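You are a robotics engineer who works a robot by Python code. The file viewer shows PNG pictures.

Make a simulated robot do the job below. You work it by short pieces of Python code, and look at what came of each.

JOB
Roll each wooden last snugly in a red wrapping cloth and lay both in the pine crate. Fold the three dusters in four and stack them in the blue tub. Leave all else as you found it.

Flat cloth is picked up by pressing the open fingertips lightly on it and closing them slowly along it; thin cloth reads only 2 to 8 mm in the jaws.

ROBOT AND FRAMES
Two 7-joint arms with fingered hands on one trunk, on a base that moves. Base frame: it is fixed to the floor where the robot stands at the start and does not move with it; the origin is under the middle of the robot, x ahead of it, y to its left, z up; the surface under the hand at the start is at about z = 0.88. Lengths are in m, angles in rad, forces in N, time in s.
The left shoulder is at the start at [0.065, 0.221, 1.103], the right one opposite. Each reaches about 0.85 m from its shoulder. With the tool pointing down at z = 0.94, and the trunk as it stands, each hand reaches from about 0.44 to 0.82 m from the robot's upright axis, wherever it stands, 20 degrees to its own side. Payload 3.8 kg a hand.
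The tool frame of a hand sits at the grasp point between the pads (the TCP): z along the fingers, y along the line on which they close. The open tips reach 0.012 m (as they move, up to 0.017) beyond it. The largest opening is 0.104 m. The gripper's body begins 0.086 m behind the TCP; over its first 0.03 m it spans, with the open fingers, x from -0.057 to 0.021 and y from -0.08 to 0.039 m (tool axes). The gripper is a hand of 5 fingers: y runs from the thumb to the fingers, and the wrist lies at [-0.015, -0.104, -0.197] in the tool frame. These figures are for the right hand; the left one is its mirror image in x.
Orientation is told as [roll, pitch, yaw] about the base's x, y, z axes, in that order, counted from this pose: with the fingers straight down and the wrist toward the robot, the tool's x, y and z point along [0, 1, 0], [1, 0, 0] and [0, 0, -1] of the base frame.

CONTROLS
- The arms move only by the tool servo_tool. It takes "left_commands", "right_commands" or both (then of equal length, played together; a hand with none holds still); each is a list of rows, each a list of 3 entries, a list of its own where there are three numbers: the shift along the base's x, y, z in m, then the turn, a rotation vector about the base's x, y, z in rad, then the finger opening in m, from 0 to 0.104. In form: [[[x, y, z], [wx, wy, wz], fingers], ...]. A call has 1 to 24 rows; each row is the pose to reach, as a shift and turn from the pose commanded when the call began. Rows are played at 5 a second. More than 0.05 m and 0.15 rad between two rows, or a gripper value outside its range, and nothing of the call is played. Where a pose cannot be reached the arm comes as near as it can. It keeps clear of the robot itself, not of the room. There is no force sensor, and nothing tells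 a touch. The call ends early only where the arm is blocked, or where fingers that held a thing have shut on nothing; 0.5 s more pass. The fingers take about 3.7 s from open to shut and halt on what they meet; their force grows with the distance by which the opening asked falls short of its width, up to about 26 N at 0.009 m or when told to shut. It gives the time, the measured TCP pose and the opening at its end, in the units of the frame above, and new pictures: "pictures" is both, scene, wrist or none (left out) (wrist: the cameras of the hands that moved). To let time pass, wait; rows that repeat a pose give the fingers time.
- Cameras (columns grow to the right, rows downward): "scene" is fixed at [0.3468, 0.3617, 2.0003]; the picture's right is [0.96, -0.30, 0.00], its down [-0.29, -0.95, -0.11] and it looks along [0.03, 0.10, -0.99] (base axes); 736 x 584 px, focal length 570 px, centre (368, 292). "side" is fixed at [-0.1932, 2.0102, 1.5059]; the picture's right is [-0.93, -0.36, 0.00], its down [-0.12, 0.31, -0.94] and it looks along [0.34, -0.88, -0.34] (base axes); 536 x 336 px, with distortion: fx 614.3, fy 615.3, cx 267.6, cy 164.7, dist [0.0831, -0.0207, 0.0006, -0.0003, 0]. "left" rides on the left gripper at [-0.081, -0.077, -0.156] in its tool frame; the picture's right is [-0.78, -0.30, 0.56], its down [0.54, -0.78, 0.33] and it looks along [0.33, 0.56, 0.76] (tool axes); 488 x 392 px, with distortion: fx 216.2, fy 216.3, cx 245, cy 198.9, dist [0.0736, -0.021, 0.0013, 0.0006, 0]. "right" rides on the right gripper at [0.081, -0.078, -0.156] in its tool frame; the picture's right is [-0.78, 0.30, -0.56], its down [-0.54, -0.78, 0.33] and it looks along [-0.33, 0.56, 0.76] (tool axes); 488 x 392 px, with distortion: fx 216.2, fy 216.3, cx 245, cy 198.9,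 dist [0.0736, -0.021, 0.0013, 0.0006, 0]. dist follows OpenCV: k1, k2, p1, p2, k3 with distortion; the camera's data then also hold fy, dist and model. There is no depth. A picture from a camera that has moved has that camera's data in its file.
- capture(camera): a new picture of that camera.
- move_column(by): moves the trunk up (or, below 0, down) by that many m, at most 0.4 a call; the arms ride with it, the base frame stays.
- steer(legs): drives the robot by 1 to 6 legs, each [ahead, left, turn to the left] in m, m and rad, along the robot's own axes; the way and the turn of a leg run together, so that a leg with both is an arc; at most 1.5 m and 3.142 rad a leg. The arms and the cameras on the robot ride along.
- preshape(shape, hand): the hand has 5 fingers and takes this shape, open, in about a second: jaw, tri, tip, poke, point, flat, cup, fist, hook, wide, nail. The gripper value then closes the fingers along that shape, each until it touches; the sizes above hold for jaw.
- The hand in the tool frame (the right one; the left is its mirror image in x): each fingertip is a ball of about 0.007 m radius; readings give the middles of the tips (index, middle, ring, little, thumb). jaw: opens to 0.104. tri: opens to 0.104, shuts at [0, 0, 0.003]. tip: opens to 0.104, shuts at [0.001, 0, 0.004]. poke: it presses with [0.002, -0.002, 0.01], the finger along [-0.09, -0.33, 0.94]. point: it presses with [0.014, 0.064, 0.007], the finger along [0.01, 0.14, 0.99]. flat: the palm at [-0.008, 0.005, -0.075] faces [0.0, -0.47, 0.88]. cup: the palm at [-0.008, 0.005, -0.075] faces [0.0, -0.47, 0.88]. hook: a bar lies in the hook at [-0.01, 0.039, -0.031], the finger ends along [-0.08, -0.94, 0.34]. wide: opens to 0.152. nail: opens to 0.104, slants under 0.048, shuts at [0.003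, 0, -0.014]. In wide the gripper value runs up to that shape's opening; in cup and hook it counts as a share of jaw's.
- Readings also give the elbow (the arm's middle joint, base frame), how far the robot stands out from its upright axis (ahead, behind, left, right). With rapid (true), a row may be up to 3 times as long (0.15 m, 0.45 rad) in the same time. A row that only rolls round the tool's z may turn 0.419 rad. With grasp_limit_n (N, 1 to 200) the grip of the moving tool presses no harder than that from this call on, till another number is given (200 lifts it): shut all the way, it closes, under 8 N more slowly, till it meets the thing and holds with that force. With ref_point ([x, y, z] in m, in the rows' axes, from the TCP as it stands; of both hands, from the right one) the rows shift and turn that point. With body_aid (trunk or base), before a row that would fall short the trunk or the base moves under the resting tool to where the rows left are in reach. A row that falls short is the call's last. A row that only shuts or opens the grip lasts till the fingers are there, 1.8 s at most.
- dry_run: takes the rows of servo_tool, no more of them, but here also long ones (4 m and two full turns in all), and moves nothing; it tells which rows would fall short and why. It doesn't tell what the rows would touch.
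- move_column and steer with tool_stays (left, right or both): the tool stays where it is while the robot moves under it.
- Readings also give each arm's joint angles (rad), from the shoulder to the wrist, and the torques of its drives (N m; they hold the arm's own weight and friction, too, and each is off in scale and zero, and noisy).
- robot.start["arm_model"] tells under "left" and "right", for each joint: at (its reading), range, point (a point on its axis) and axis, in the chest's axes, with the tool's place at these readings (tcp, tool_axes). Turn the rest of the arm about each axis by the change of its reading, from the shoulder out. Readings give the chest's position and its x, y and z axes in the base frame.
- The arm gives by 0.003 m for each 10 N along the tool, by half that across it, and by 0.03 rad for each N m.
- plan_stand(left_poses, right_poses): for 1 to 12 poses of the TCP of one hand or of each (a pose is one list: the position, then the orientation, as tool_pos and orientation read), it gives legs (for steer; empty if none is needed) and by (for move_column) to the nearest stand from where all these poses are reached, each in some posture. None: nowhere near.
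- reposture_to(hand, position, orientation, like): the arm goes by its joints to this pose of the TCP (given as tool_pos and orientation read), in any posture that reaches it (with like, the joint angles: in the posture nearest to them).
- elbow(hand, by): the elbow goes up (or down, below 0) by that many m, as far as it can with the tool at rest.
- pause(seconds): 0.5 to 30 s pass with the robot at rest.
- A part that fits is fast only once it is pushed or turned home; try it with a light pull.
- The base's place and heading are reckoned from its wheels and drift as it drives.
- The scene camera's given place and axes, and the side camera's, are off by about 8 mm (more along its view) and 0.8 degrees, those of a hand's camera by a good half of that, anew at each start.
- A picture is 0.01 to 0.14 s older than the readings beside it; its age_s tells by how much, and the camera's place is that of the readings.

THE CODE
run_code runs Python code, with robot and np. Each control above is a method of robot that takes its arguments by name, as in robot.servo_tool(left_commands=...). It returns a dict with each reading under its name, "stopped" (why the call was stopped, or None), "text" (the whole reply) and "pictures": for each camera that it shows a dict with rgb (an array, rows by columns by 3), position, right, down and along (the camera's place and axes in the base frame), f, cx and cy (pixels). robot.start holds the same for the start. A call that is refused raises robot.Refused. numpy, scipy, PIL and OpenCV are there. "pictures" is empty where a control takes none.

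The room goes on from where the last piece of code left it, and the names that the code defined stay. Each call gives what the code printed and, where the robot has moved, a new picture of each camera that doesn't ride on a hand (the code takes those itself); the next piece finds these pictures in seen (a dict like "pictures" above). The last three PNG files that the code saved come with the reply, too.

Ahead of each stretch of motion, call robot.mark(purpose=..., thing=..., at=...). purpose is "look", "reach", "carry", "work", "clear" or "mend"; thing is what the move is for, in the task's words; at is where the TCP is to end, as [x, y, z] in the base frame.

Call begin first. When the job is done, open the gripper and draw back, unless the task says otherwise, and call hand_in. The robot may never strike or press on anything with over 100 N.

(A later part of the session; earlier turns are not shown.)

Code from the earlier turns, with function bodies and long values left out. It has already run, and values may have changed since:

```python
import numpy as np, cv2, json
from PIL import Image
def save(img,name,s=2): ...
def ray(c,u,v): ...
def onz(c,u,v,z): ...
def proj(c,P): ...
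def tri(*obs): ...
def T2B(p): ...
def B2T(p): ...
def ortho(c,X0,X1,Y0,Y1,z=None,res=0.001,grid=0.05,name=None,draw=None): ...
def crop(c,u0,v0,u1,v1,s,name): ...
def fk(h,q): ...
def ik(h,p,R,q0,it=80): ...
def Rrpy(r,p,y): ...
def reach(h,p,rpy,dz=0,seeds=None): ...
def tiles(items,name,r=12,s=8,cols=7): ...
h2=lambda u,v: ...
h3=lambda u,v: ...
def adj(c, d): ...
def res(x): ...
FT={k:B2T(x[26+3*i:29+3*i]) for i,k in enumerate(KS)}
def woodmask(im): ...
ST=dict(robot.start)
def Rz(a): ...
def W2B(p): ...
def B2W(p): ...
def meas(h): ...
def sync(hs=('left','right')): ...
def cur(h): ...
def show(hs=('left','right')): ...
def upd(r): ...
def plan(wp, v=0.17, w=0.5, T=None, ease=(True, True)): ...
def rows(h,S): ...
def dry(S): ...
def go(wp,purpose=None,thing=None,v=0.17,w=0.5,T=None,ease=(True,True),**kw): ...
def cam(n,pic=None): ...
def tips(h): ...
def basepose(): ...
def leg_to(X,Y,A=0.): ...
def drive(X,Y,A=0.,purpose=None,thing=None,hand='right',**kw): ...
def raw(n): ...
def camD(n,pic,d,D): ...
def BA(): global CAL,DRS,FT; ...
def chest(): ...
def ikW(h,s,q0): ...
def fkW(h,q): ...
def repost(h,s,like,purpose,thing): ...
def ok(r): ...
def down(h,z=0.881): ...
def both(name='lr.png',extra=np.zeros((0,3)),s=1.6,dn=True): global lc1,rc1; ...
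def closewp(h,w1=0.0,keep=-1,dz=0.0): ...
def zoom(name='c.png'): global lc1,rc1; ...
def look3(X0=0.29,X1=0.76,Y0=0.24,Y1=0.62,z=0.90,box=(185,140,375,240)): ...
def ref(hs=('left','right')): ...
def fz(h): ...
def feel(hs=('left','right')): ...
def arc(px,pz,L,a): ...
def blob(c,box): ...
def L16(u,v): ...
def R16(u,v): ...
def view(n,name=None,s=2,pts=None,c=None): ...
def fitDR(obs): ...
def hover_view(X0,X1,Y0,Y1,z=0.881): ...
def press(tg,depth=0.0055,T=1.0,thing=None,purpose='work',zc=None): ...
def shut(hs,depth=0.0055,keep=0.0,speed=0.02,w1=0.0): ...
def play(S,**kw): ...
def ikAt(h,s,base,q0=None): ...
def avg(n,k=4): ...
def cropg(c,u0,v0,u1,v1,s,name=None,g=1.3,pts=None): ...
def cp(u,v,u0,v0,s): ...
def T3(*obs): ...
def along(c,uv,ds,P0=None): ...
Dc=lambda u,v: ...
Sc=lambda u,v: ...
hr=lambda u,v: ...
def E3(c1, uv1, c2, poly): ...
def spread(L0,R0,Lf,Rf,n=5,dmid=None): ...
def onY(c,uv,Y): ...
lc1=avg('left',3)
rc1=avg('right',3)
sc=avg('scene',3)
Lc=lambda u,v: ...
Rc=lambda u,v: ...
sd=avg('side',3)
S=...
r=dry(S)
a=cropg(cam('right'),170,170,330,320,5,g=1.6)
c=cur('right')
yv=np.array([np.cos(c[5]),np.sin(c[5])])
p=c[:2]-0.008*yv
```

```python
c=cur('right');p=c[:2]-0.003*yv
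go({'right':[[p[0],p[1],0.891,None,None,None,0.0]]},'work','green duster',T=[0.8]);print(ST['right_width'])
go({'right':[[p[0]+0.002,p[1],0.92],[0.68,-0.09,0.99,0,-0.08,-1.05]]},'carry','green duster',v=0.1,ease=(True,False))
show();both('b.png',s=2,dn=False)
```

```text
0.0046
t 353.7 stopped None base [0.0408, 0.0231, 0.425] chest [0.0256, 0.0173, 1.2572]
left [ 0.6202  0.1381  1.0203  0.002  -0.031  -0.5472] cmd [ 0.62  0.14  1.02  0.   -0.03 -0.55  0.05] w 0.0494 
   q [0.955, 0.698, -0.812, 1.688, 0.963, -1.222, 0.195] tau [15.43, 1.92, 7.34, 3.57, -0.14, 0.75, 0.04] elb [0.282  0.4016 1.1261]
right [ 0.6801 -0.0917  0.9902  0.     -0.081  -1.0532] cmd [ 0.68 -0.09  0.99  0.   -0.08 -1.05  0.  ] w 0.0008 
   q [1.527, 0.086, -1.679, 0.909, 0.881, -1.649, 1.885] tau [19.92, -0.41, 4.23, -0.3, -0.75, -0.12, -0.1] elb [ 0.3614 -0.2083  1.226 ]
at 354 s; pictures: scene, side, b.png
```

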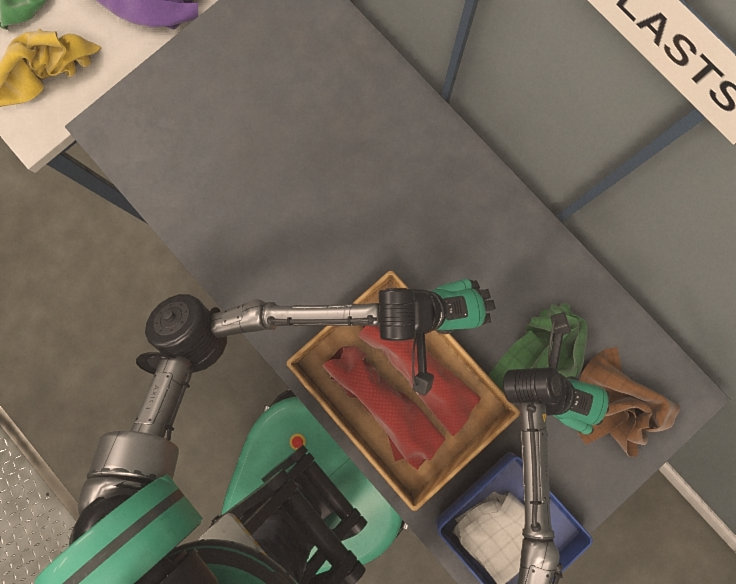

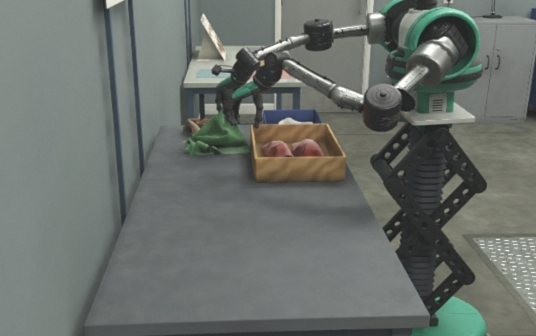

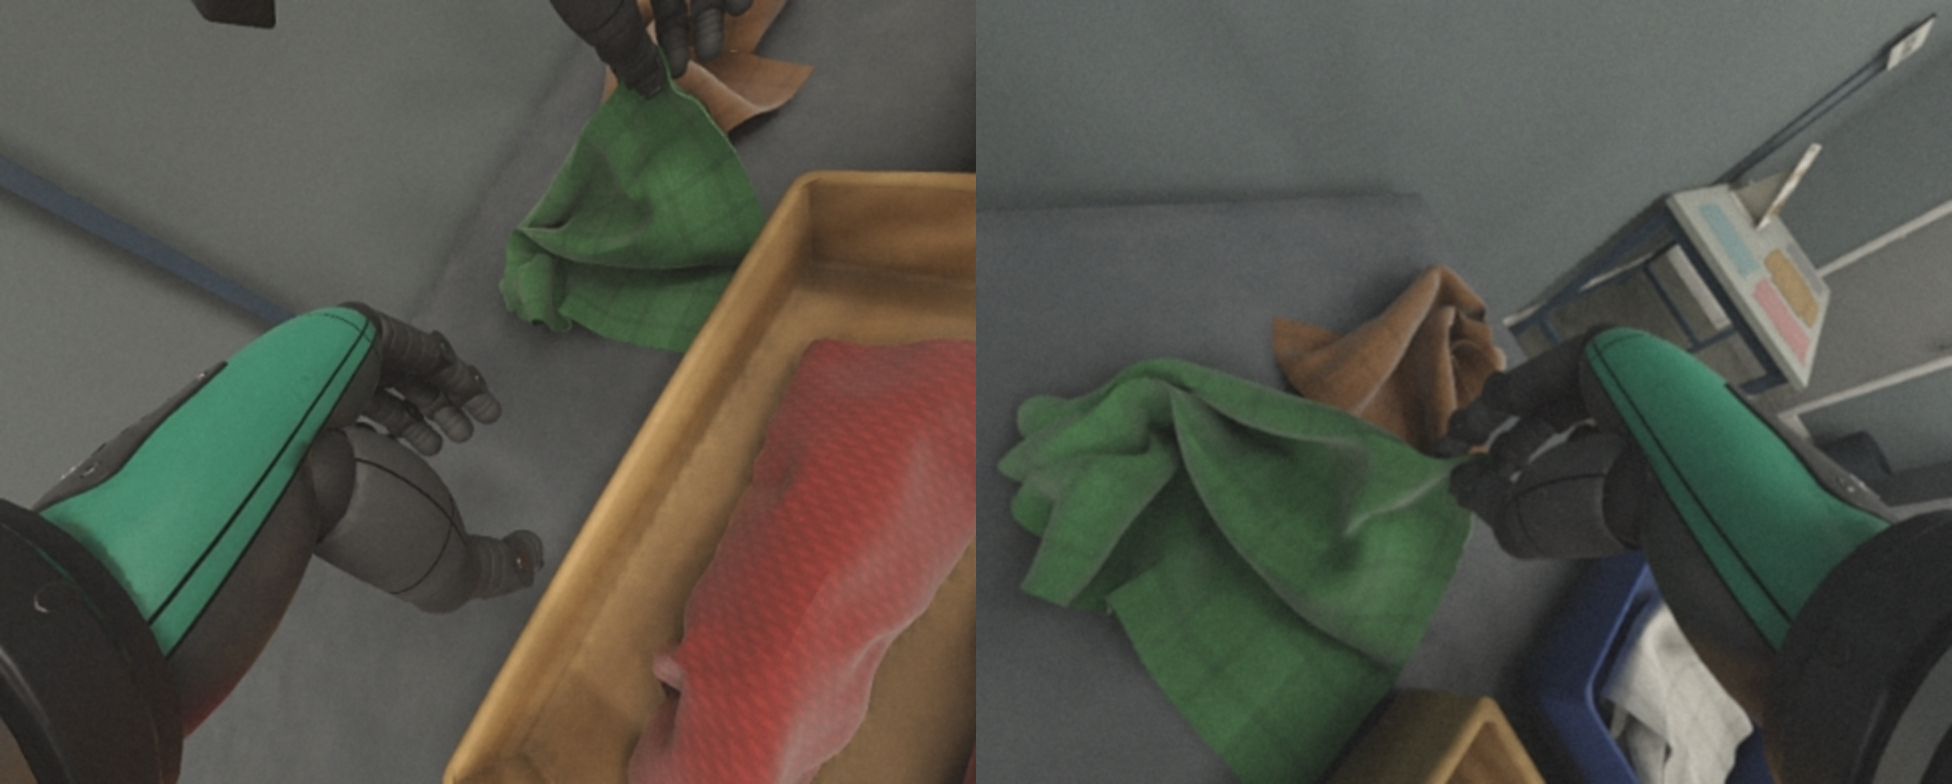

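```python
S=plan({'right':[[0.69,-0.075,1.13,0,-0.2,-0.75],[0.665,-0.06,1.31,0,-0.4,-0.35]],
        'left':[[0.59,0.17,1.05,-0.4,0,-0.2,0.045],[0.555,0.16,1.09,-0.95,0,0.35,0.04]]},v=0.15,w=0.55,ease=(False,True))
r=dry(S)
if 'every row' in r['text']:
    robot.mark(purpose='carry',thing='green duster',at=W2B([0.665,-0.06,1.31]).tolist());play(S)
    cropg(cam('side'),150,0,330,180,5,'a.png',g=1.2)
    show();both('b.png',s=2,dn=False)
```

```text
DRY 12 every row is in reach
left fingertips at the last pose, as now bent (base frame): [[0.46, 0.389, 1.093], [0.453, 0.396, 1.079], [0.445, 0.406, 1.068], [0.433, 0.421, 1.063], [0.412, 0.346, 1.089]]
right fingertips at the last pose, as now bent (base frame): [[0.636, 0.234, 1.31], [0.635, 0.21, 1.309], [0.632, 0.193, 1.311], [0.631, 0.177, 1.322], [0.627, 0.222, 1.31]]
t 356.6 stopped None base [0.0408, 0.0231, 0.425] chest [0.0258, 0.0173, 1.2576]
left [ 0.5551  0.1583  1.0907 -0.946   0.      0.3498] cmd [ 0.555  0.16   1.09  -0.95   0.     0.35   0.04 ] w 0.0402 
   q [0.272, 0.995, -0.271, 2.224, 0.791, -0.853, 1.503] tau [10.18, 5.88, 6.35, 3.45, -0.17, 0.87, -0.04] elb [0.1493 0.474  1.101 ]
right [ 0.6654 -0.0616  1.3099 -0.005  -0.401  -0.3432] cmd [ 0.665 -0.06   1.31   0.    -0.4   -0.35   0.   ] w 0.0008 
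   q [2.019, 0.358, -1.534, 1.431, 0.894, -1.578, 1.312] tau [18.37, 1.47, 6.41, -1.26, -1.04, 0.42, -0.08] elb [ 0.3285 -0.2868  1.3689]
at 358 s; pictures: scene, side, a.png, b.png
```

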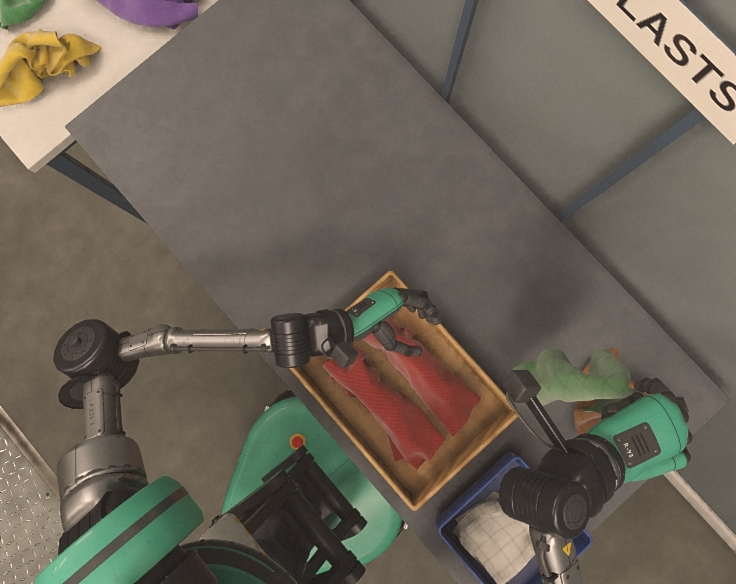

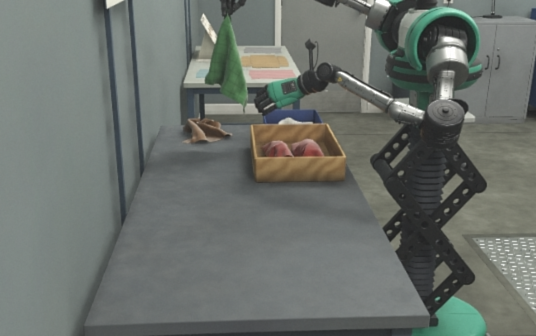

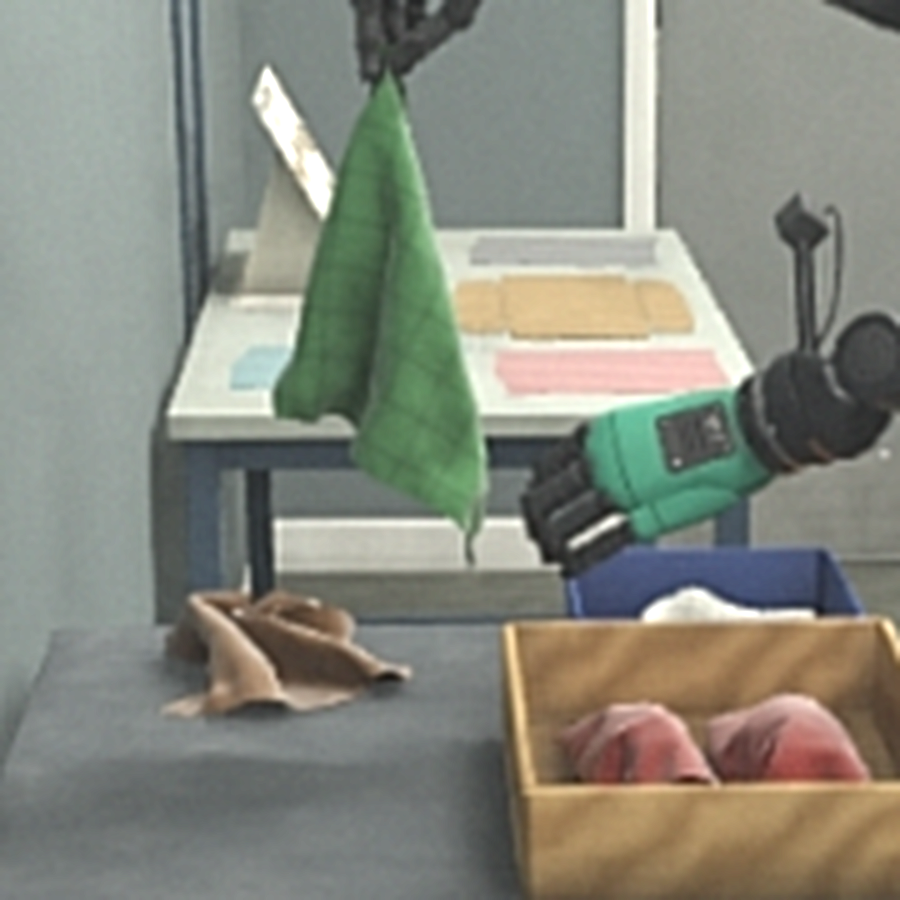

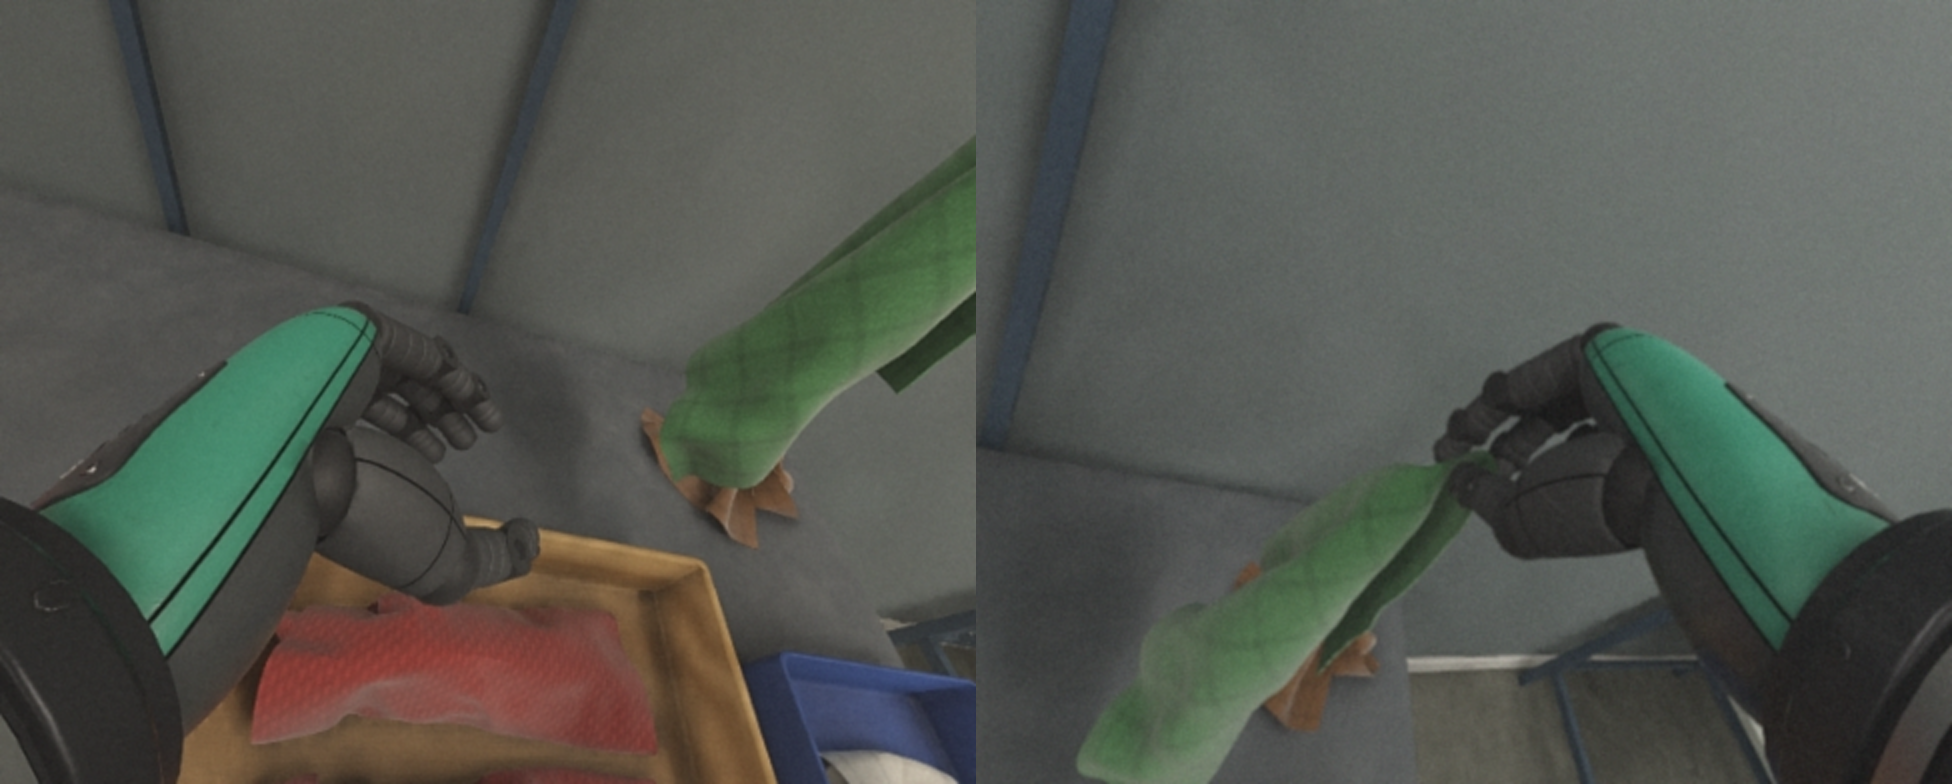

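```python
drive(0.05,0.61,0,'carry','green duster')
lc1=avg('left',3);rc1=avg('right',3);sc=avg('scene',3);sd=avg('side',3)
both('b.png',np.array([FT[k] for k in ('Cfl','Cfr','Cnl','Cnr')]),s=2,dn=False)
Image.fromarray(np.hstack([cropg(sc,200,0,380,180,5,g=1.4),cropg(sd,150,10,330,190,5,g=1.3)])).save('c.png');show()
```

```text
leg [-0.007024740470434324, 0.5964208116209403, 0.021242367496431904] None [0.0462 0.5945 0.0038]
t 363.4 stopped None base [-0.214, 0.5452, 0.45] chest [-0.2302, 0.5384, 1.2573]
left [ 0.5457  0.7516  1.0904 -0.946   0.      0.3738] cmd [ 0.5457  0.7516  1.0904 -0.946   0.      0.3738  0.04  ] w 0.0402 
   q [0.274, 0.997, -0.271, 2.224, 0.792, -0.855, 1.501] tau [10.02, 5.84, 6.58, 3.6, -0.25, 0.99, 0.02] elb [0.132  1.0566 1.1012]
right [ 0.6611  0.5349  1.3095 -0.003  -0.401  -0.3212] cmd [ 0.6611  0.5349  1.3095 -0.003  -0.401  -0.3212  0.    ] w 0.0008 
   q [2.019, 0.358, -1.534, 1.433, 0.894, -1.58, 1.314] tau [18.0, 0.49, 6.17, -1.59, -1.08, 0.47, -0.06] elb [0.3298 0.3002 1.3681]
at 366 s; pictures: scene, side, b.png, c.png
```

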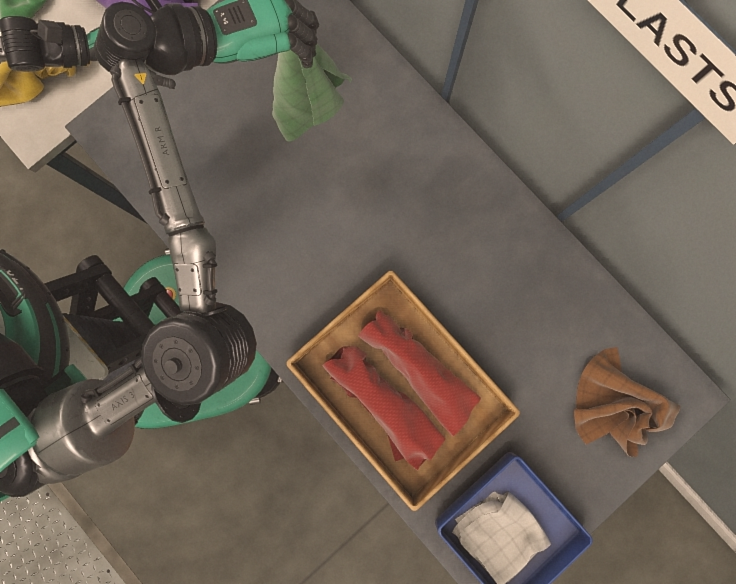

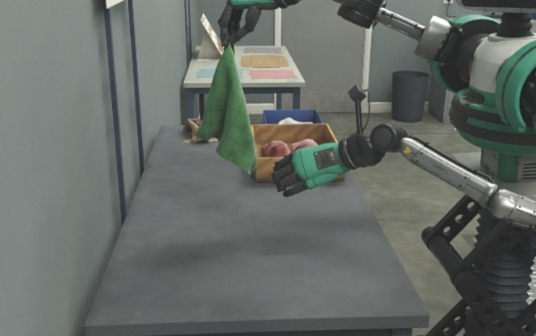

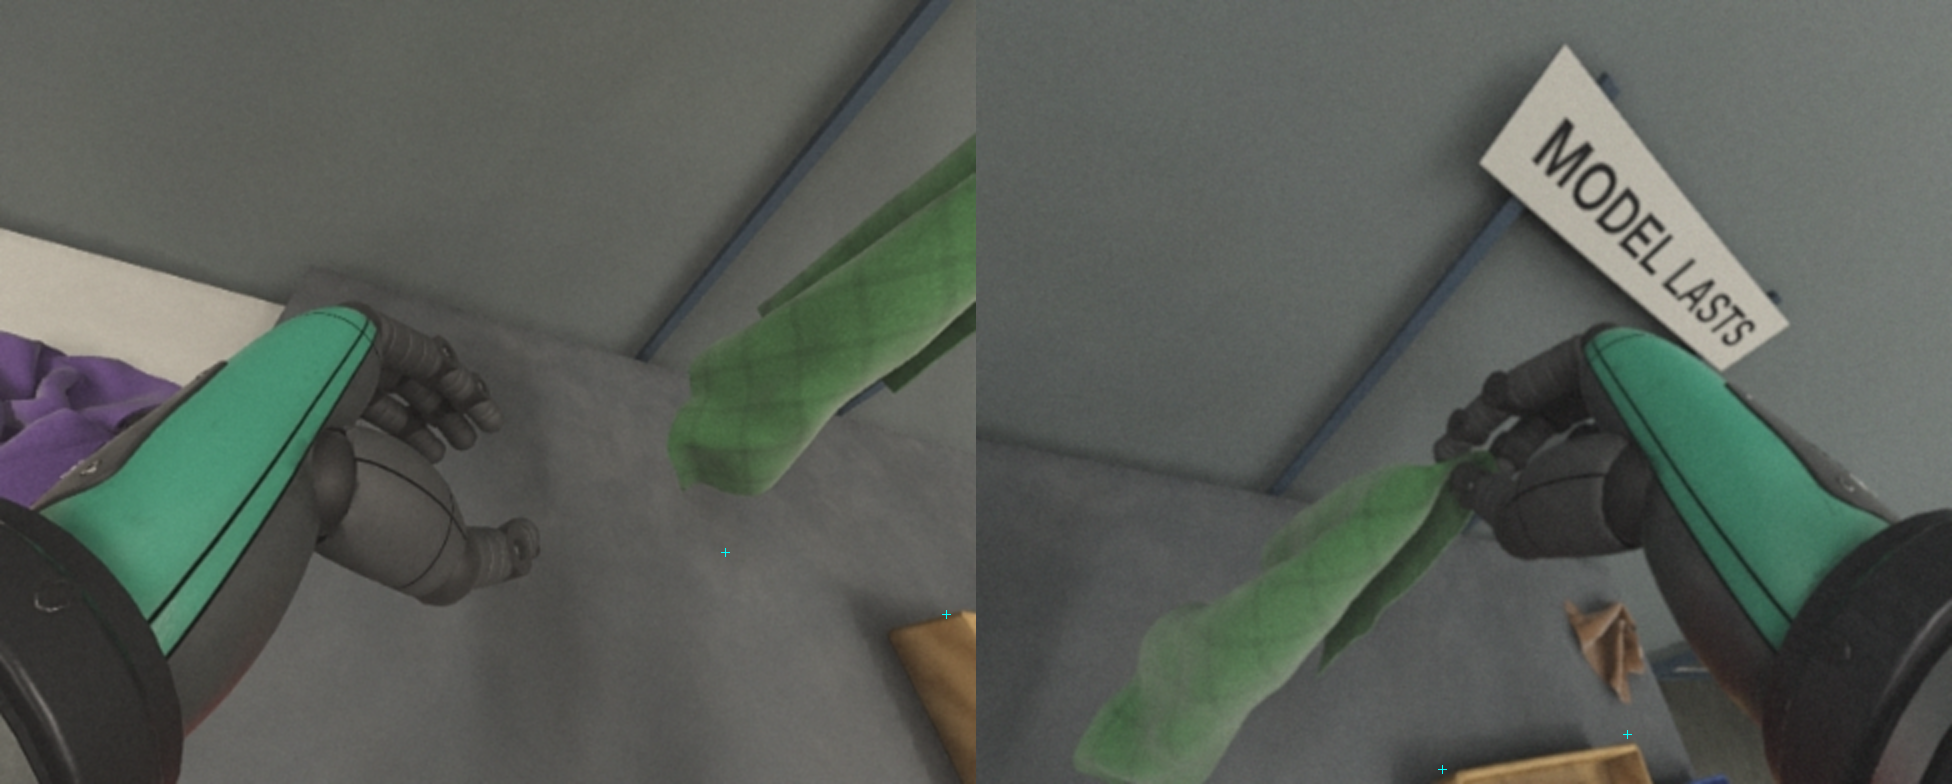

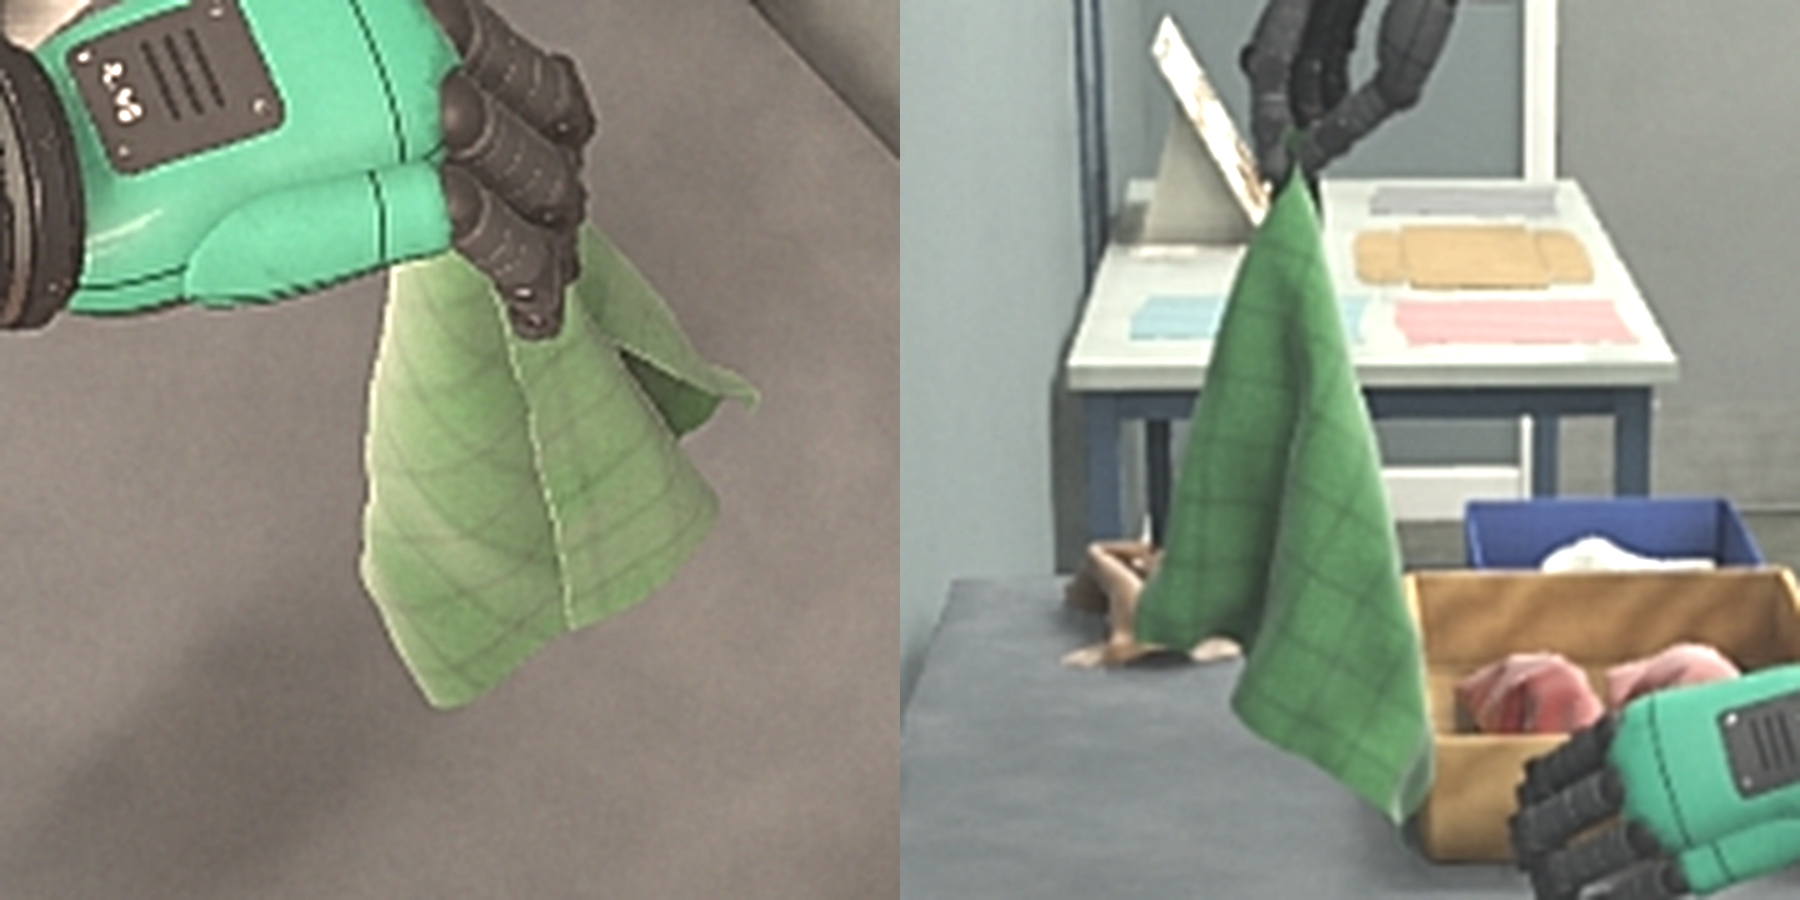

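```python
pl,pr=raw('left'),raw('right')
fitDR([('left',pl,h2(964,612),FT['Cfl']),('right',pr,hr(1458,772),FT['Cfl']),('right',pr,hr(1636,746),FT['Cfr']),('left',pl,h2(892,632),[0.5975,0.2807,0.879])])
sync();lc1=avg('left',2);rc1=avg('right',2)
P0=meas('right')[:3];print(P0,meas('left'))
Sc=lambda u,v:(sc,cp(u,v,200,0,5));Dc=lambda u,v:(sd,cp(u-900,v,150,10,5))
for n,obs in dict(G2=[(lc1,h2(895,392)),(rc1,hr(1321,672))],G2s=[(lc1,h2(895,392)),Sc(570,628)],far=[Sc(757,400),Dc(1137,615)],far2=[Sc(757,400),(lc1,h2(758,310))],far3=[Sc(722,398),(lc1,h2(758,310))],low=[Sc(440,708),(lc1,h2(685,490))],low2=[Dc(1400,825),(lc1,h2(685,490))]).items():
    P,e=T3(*obs);print(n,P,e,(P-P0).round(3),round(np.linalg.norm(P-P0),3))
cropg(sc,290,20,370,110,12,'a.png',g=1.5);cropg(sd,185,90,245,160,14,'c.png',g=1.6);
```

```text
DR [0.0105 0.0166 0.0032] res [ 0.4  3.3 -0.5 -2.8  0.5 -2.7 -2.2  2.6 -0.5  0.5  3.1] base [0.0384 0.6017 0.0282]
[0.6546 0.5571 1.3095] [ 0.5339  0.7709  1.0904 -0.946   0.      0.3982]
G2 [0.6374 0.5271 1.1224] [0.0026 0.0026] [-0.017 -0.03  -0.187] 0.19
G2s [0.6409 0.5238 1.1198] [0.0019 0.0019] [-0.014 -0.033 -0.19 ] 0.193
far [0.7388 0.5461 1.106 ] [0.0005 0.0005] [ 0.084 -0.011 -0.204] 0.221
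far2 [0.7458 0.5539 1.092 ] [0.0028 0.0028] [ 0.091 -0.003 -0.218] 0.236
far3 [0.7366 0.5608 1.0961] [0.0032 0.0032] [ 0.082  0.004 -0.213] 0.229
low [0.6157 0.5833 0.9954] [0.0083 0.0083] [-0.039  0.026 -0.314] 0.318
low2 [0.6156 0.5976 1.0156] [0.0056 0.0056] [-0.039  0.04  -0.294] 0.299
at 366 s; pictures: a.png, c.png
```

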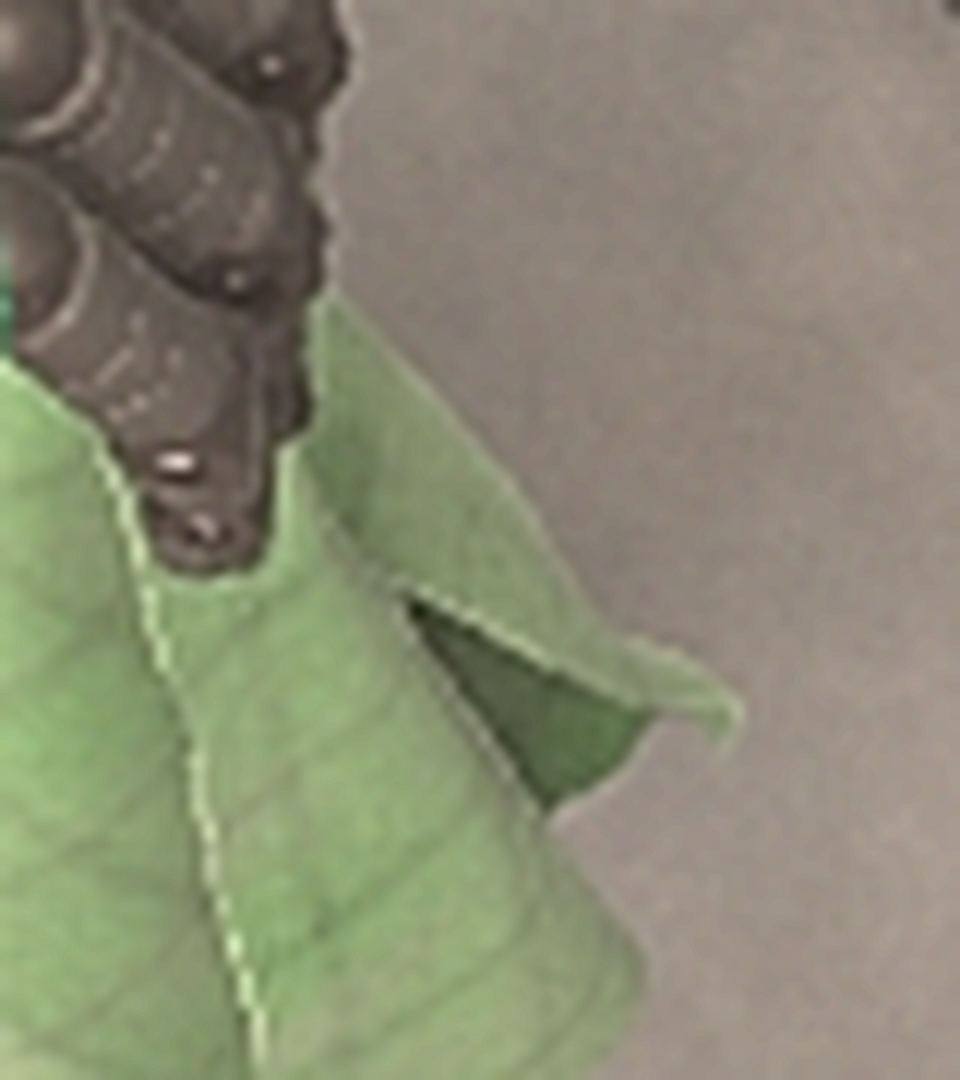

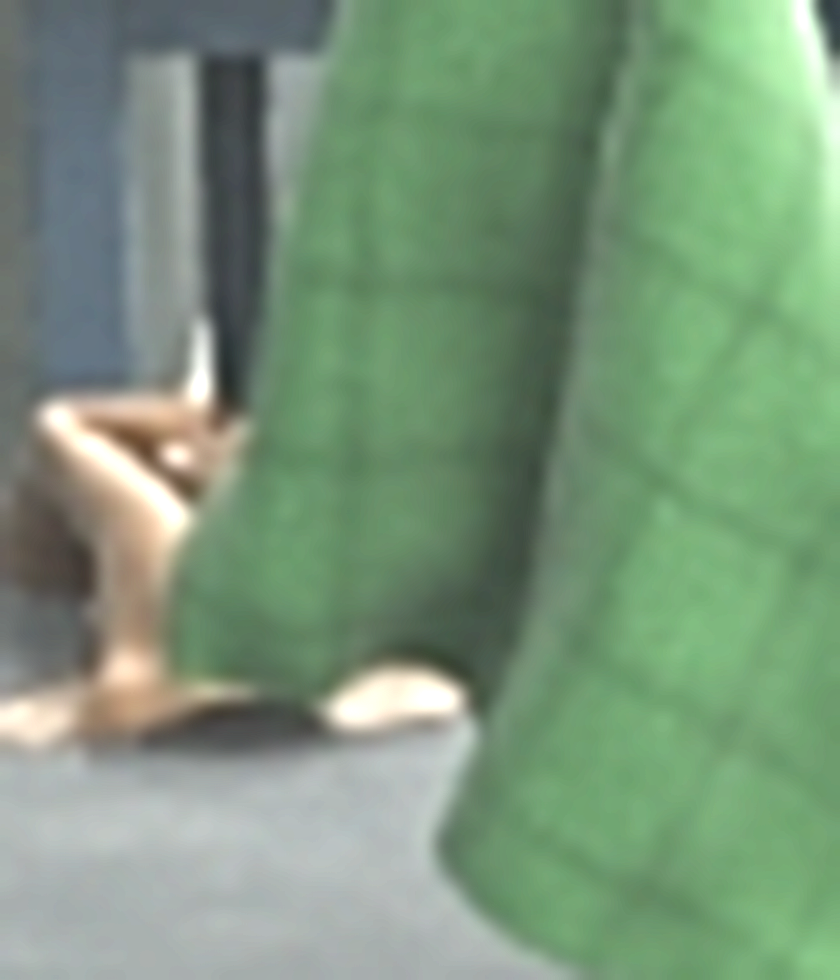

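```python
S=plan({'right':[[0.57,0.54,1.305,0,-0.3,1.0]],'left':[[0.61,0.72,1.10,-1.15,0,-0.25,0.045]]},v=0.12,w=0.5)
r=dry(S)
if 'every row' in r['text']:
    robot.mark(purpose='reach',thing='green duster',at=W2B([0.6,0.61,1.11]).tolist());play(S)
    lc1=avg('left',3);rc1=avg('right',3);sc=avg('scene',3);sd=avg('side',3)
    both('b.png',s=2,dn=False)
    Image.fromarray(np.hstack([cropg(sc,160,10,340,190,5,g=1.4),cropg(sd,180,20,360,200,5,g=1.3)])).save('c.png');show()
```

```text
DRY 14 every row is in reach
left fingertips at the last pose, as now bent (base frame): [[0.287, 0.885, 1.104], [0.286, 0.892, 1.089], [0.285, 0.902, 1.075], [0.284, 0.919, 1.066], [0.232, 0.879, 1.099]]
right fingertips at the last pose, as now bent (base frame): [[0.285, 0.717, 1.304], [0.308, 0.71, 1.304], [0.324, 0.703, 1.306], [0.339, 0.699, 1.318], [0.294, 0.706, 1.305]]
t 369.9 stopped None base [-0.214, 0.5452, 0.45] chest [-0.2313, 0.5375, 1.2615]
left [ 0.6098  0.72    1.0997 -1.152   0.     -0.2488] cmd [ 0.61   0.72   1.1   -1.15   0.    -0.25   0.045] w 0.0429 
   q [0.784, 0.588, -0.463, 1.36, 1.766, -1.079, 0.291] tau [16.16, 3.06, 5.78, 5.24, 0.88, 0.63, -0.02] elb [0.2377 0.98   1.093 ]
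right [ 0.5698  0.5394  1.3049  0.     -0.299   0.9992] cmd [ 0.57   0.54   1.305  0.    -0.3    1.     0.   ] w 0.0005 
   q [1.747, 0.796, -1.159, 1.592, 1.801, -1.136, -0.12] tau [16.5, -1.0, 6.99, -0.32, 0.0, 1.31, -0.13] elb [0.2917 0.1986 1.3021]
at 371 s; pictures: scene, side, b.png, c.png
```

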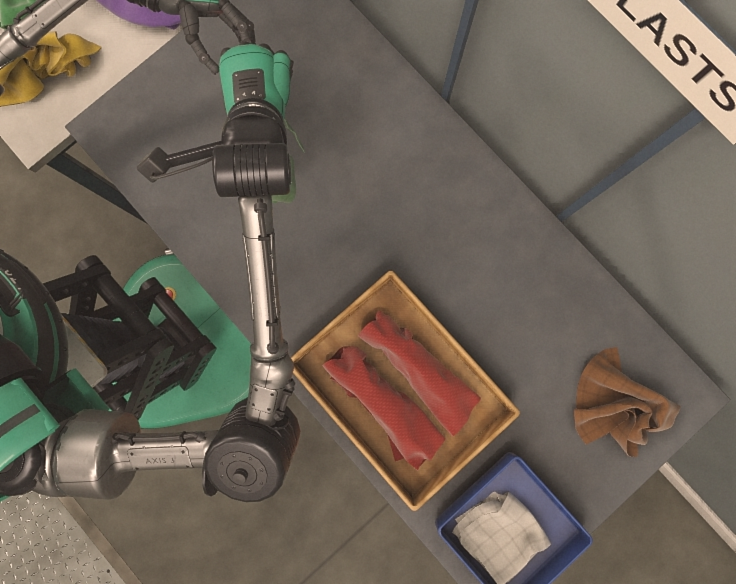

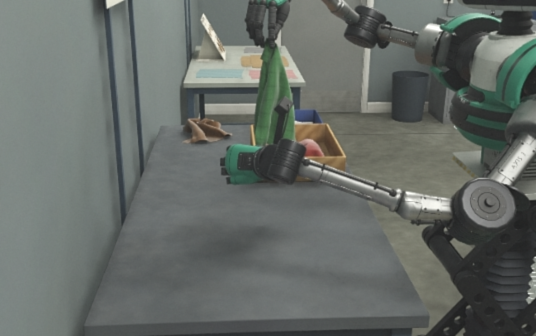

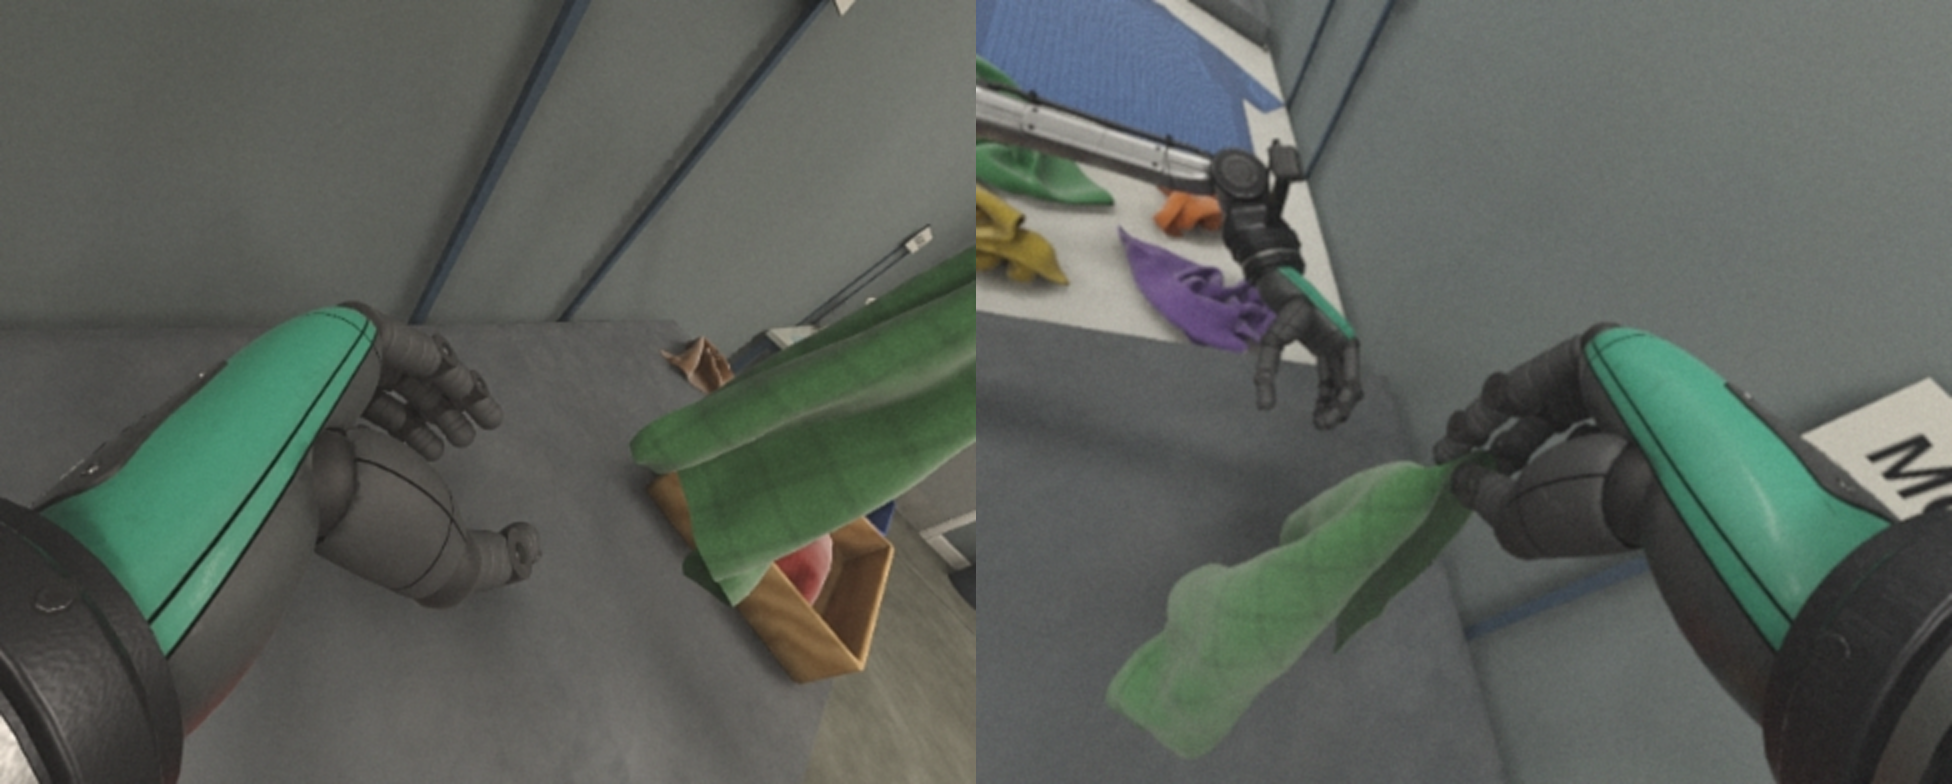

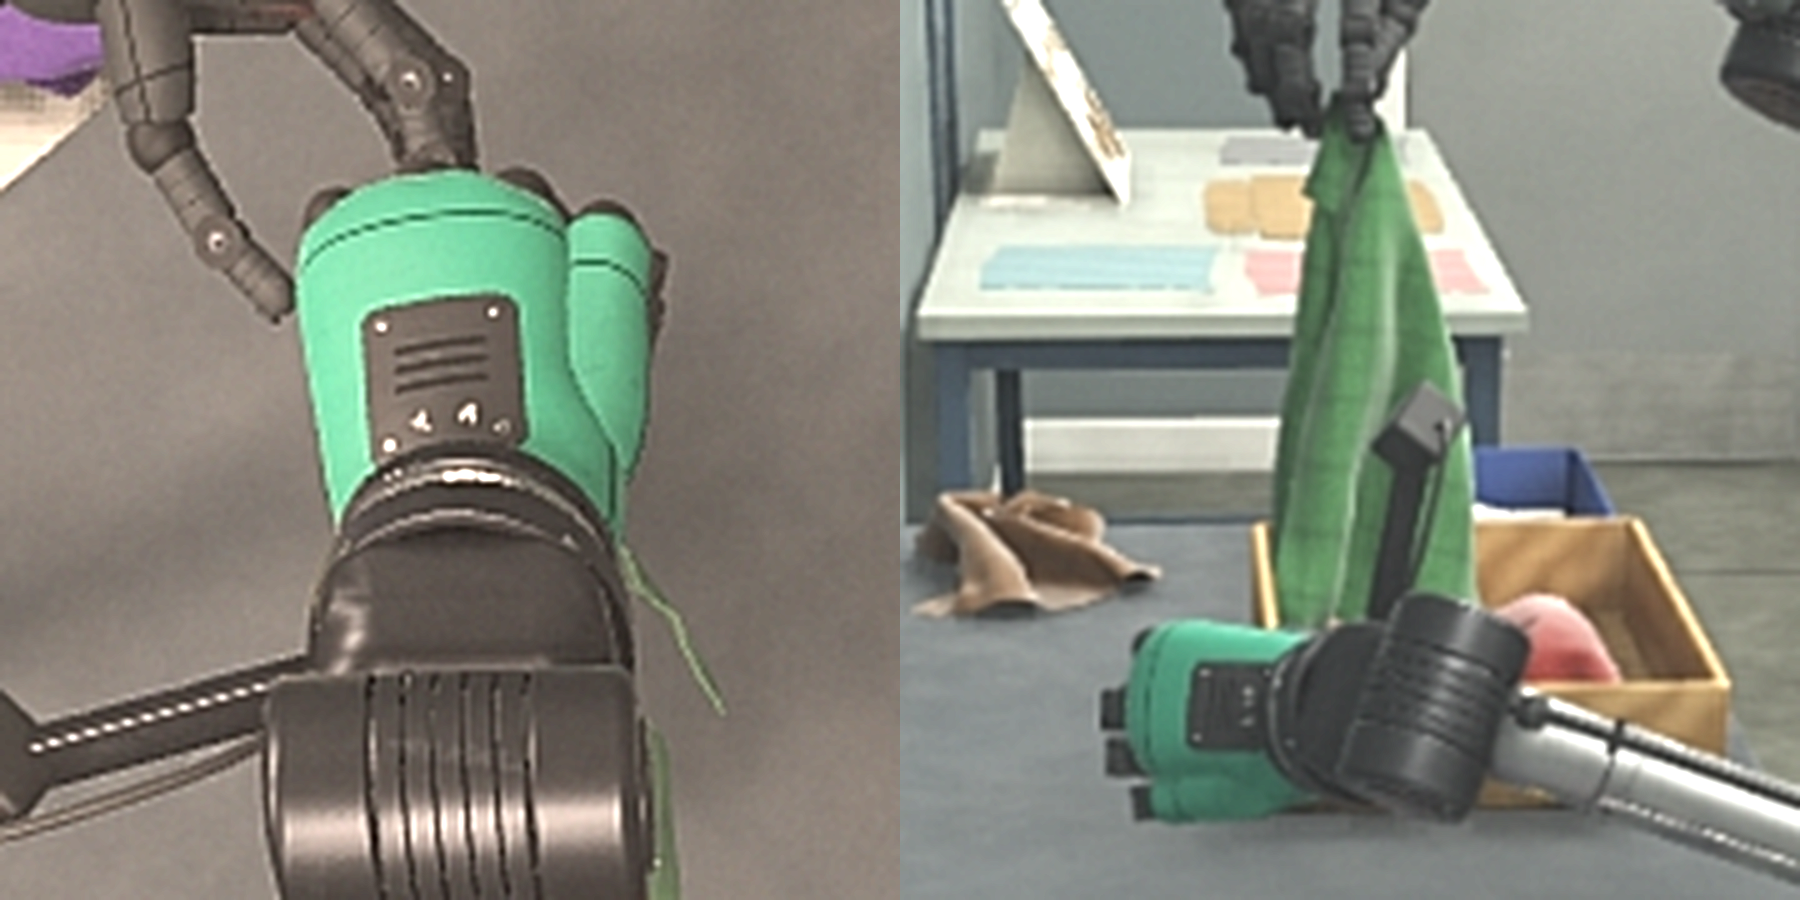

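```python
lc1=avg('left',4);rc1=avg('right',3)
cropg(lc1,300,120,488,320,6,'a.png',g=1.7);cropg(rc1,120,210,290,340,7,'b.png',g=1.5)
print(along(lc1,h2(630,445),np.arange(0.2,0.34,0.02)).round(3))
```

```text
[[0.591 0.669 1.133]
 [0.594 0.652 1.123]
 [0.597 0.635 1.113]
 [0.6   0.618 1.103]
 [0.603 0.601 1.093]
 [0.606 0.584 1.083]
 [0.609 0.567 1.073]
 [0.612 0.55  1.063]]
at 371 s; pictures: a.png, b.png
```

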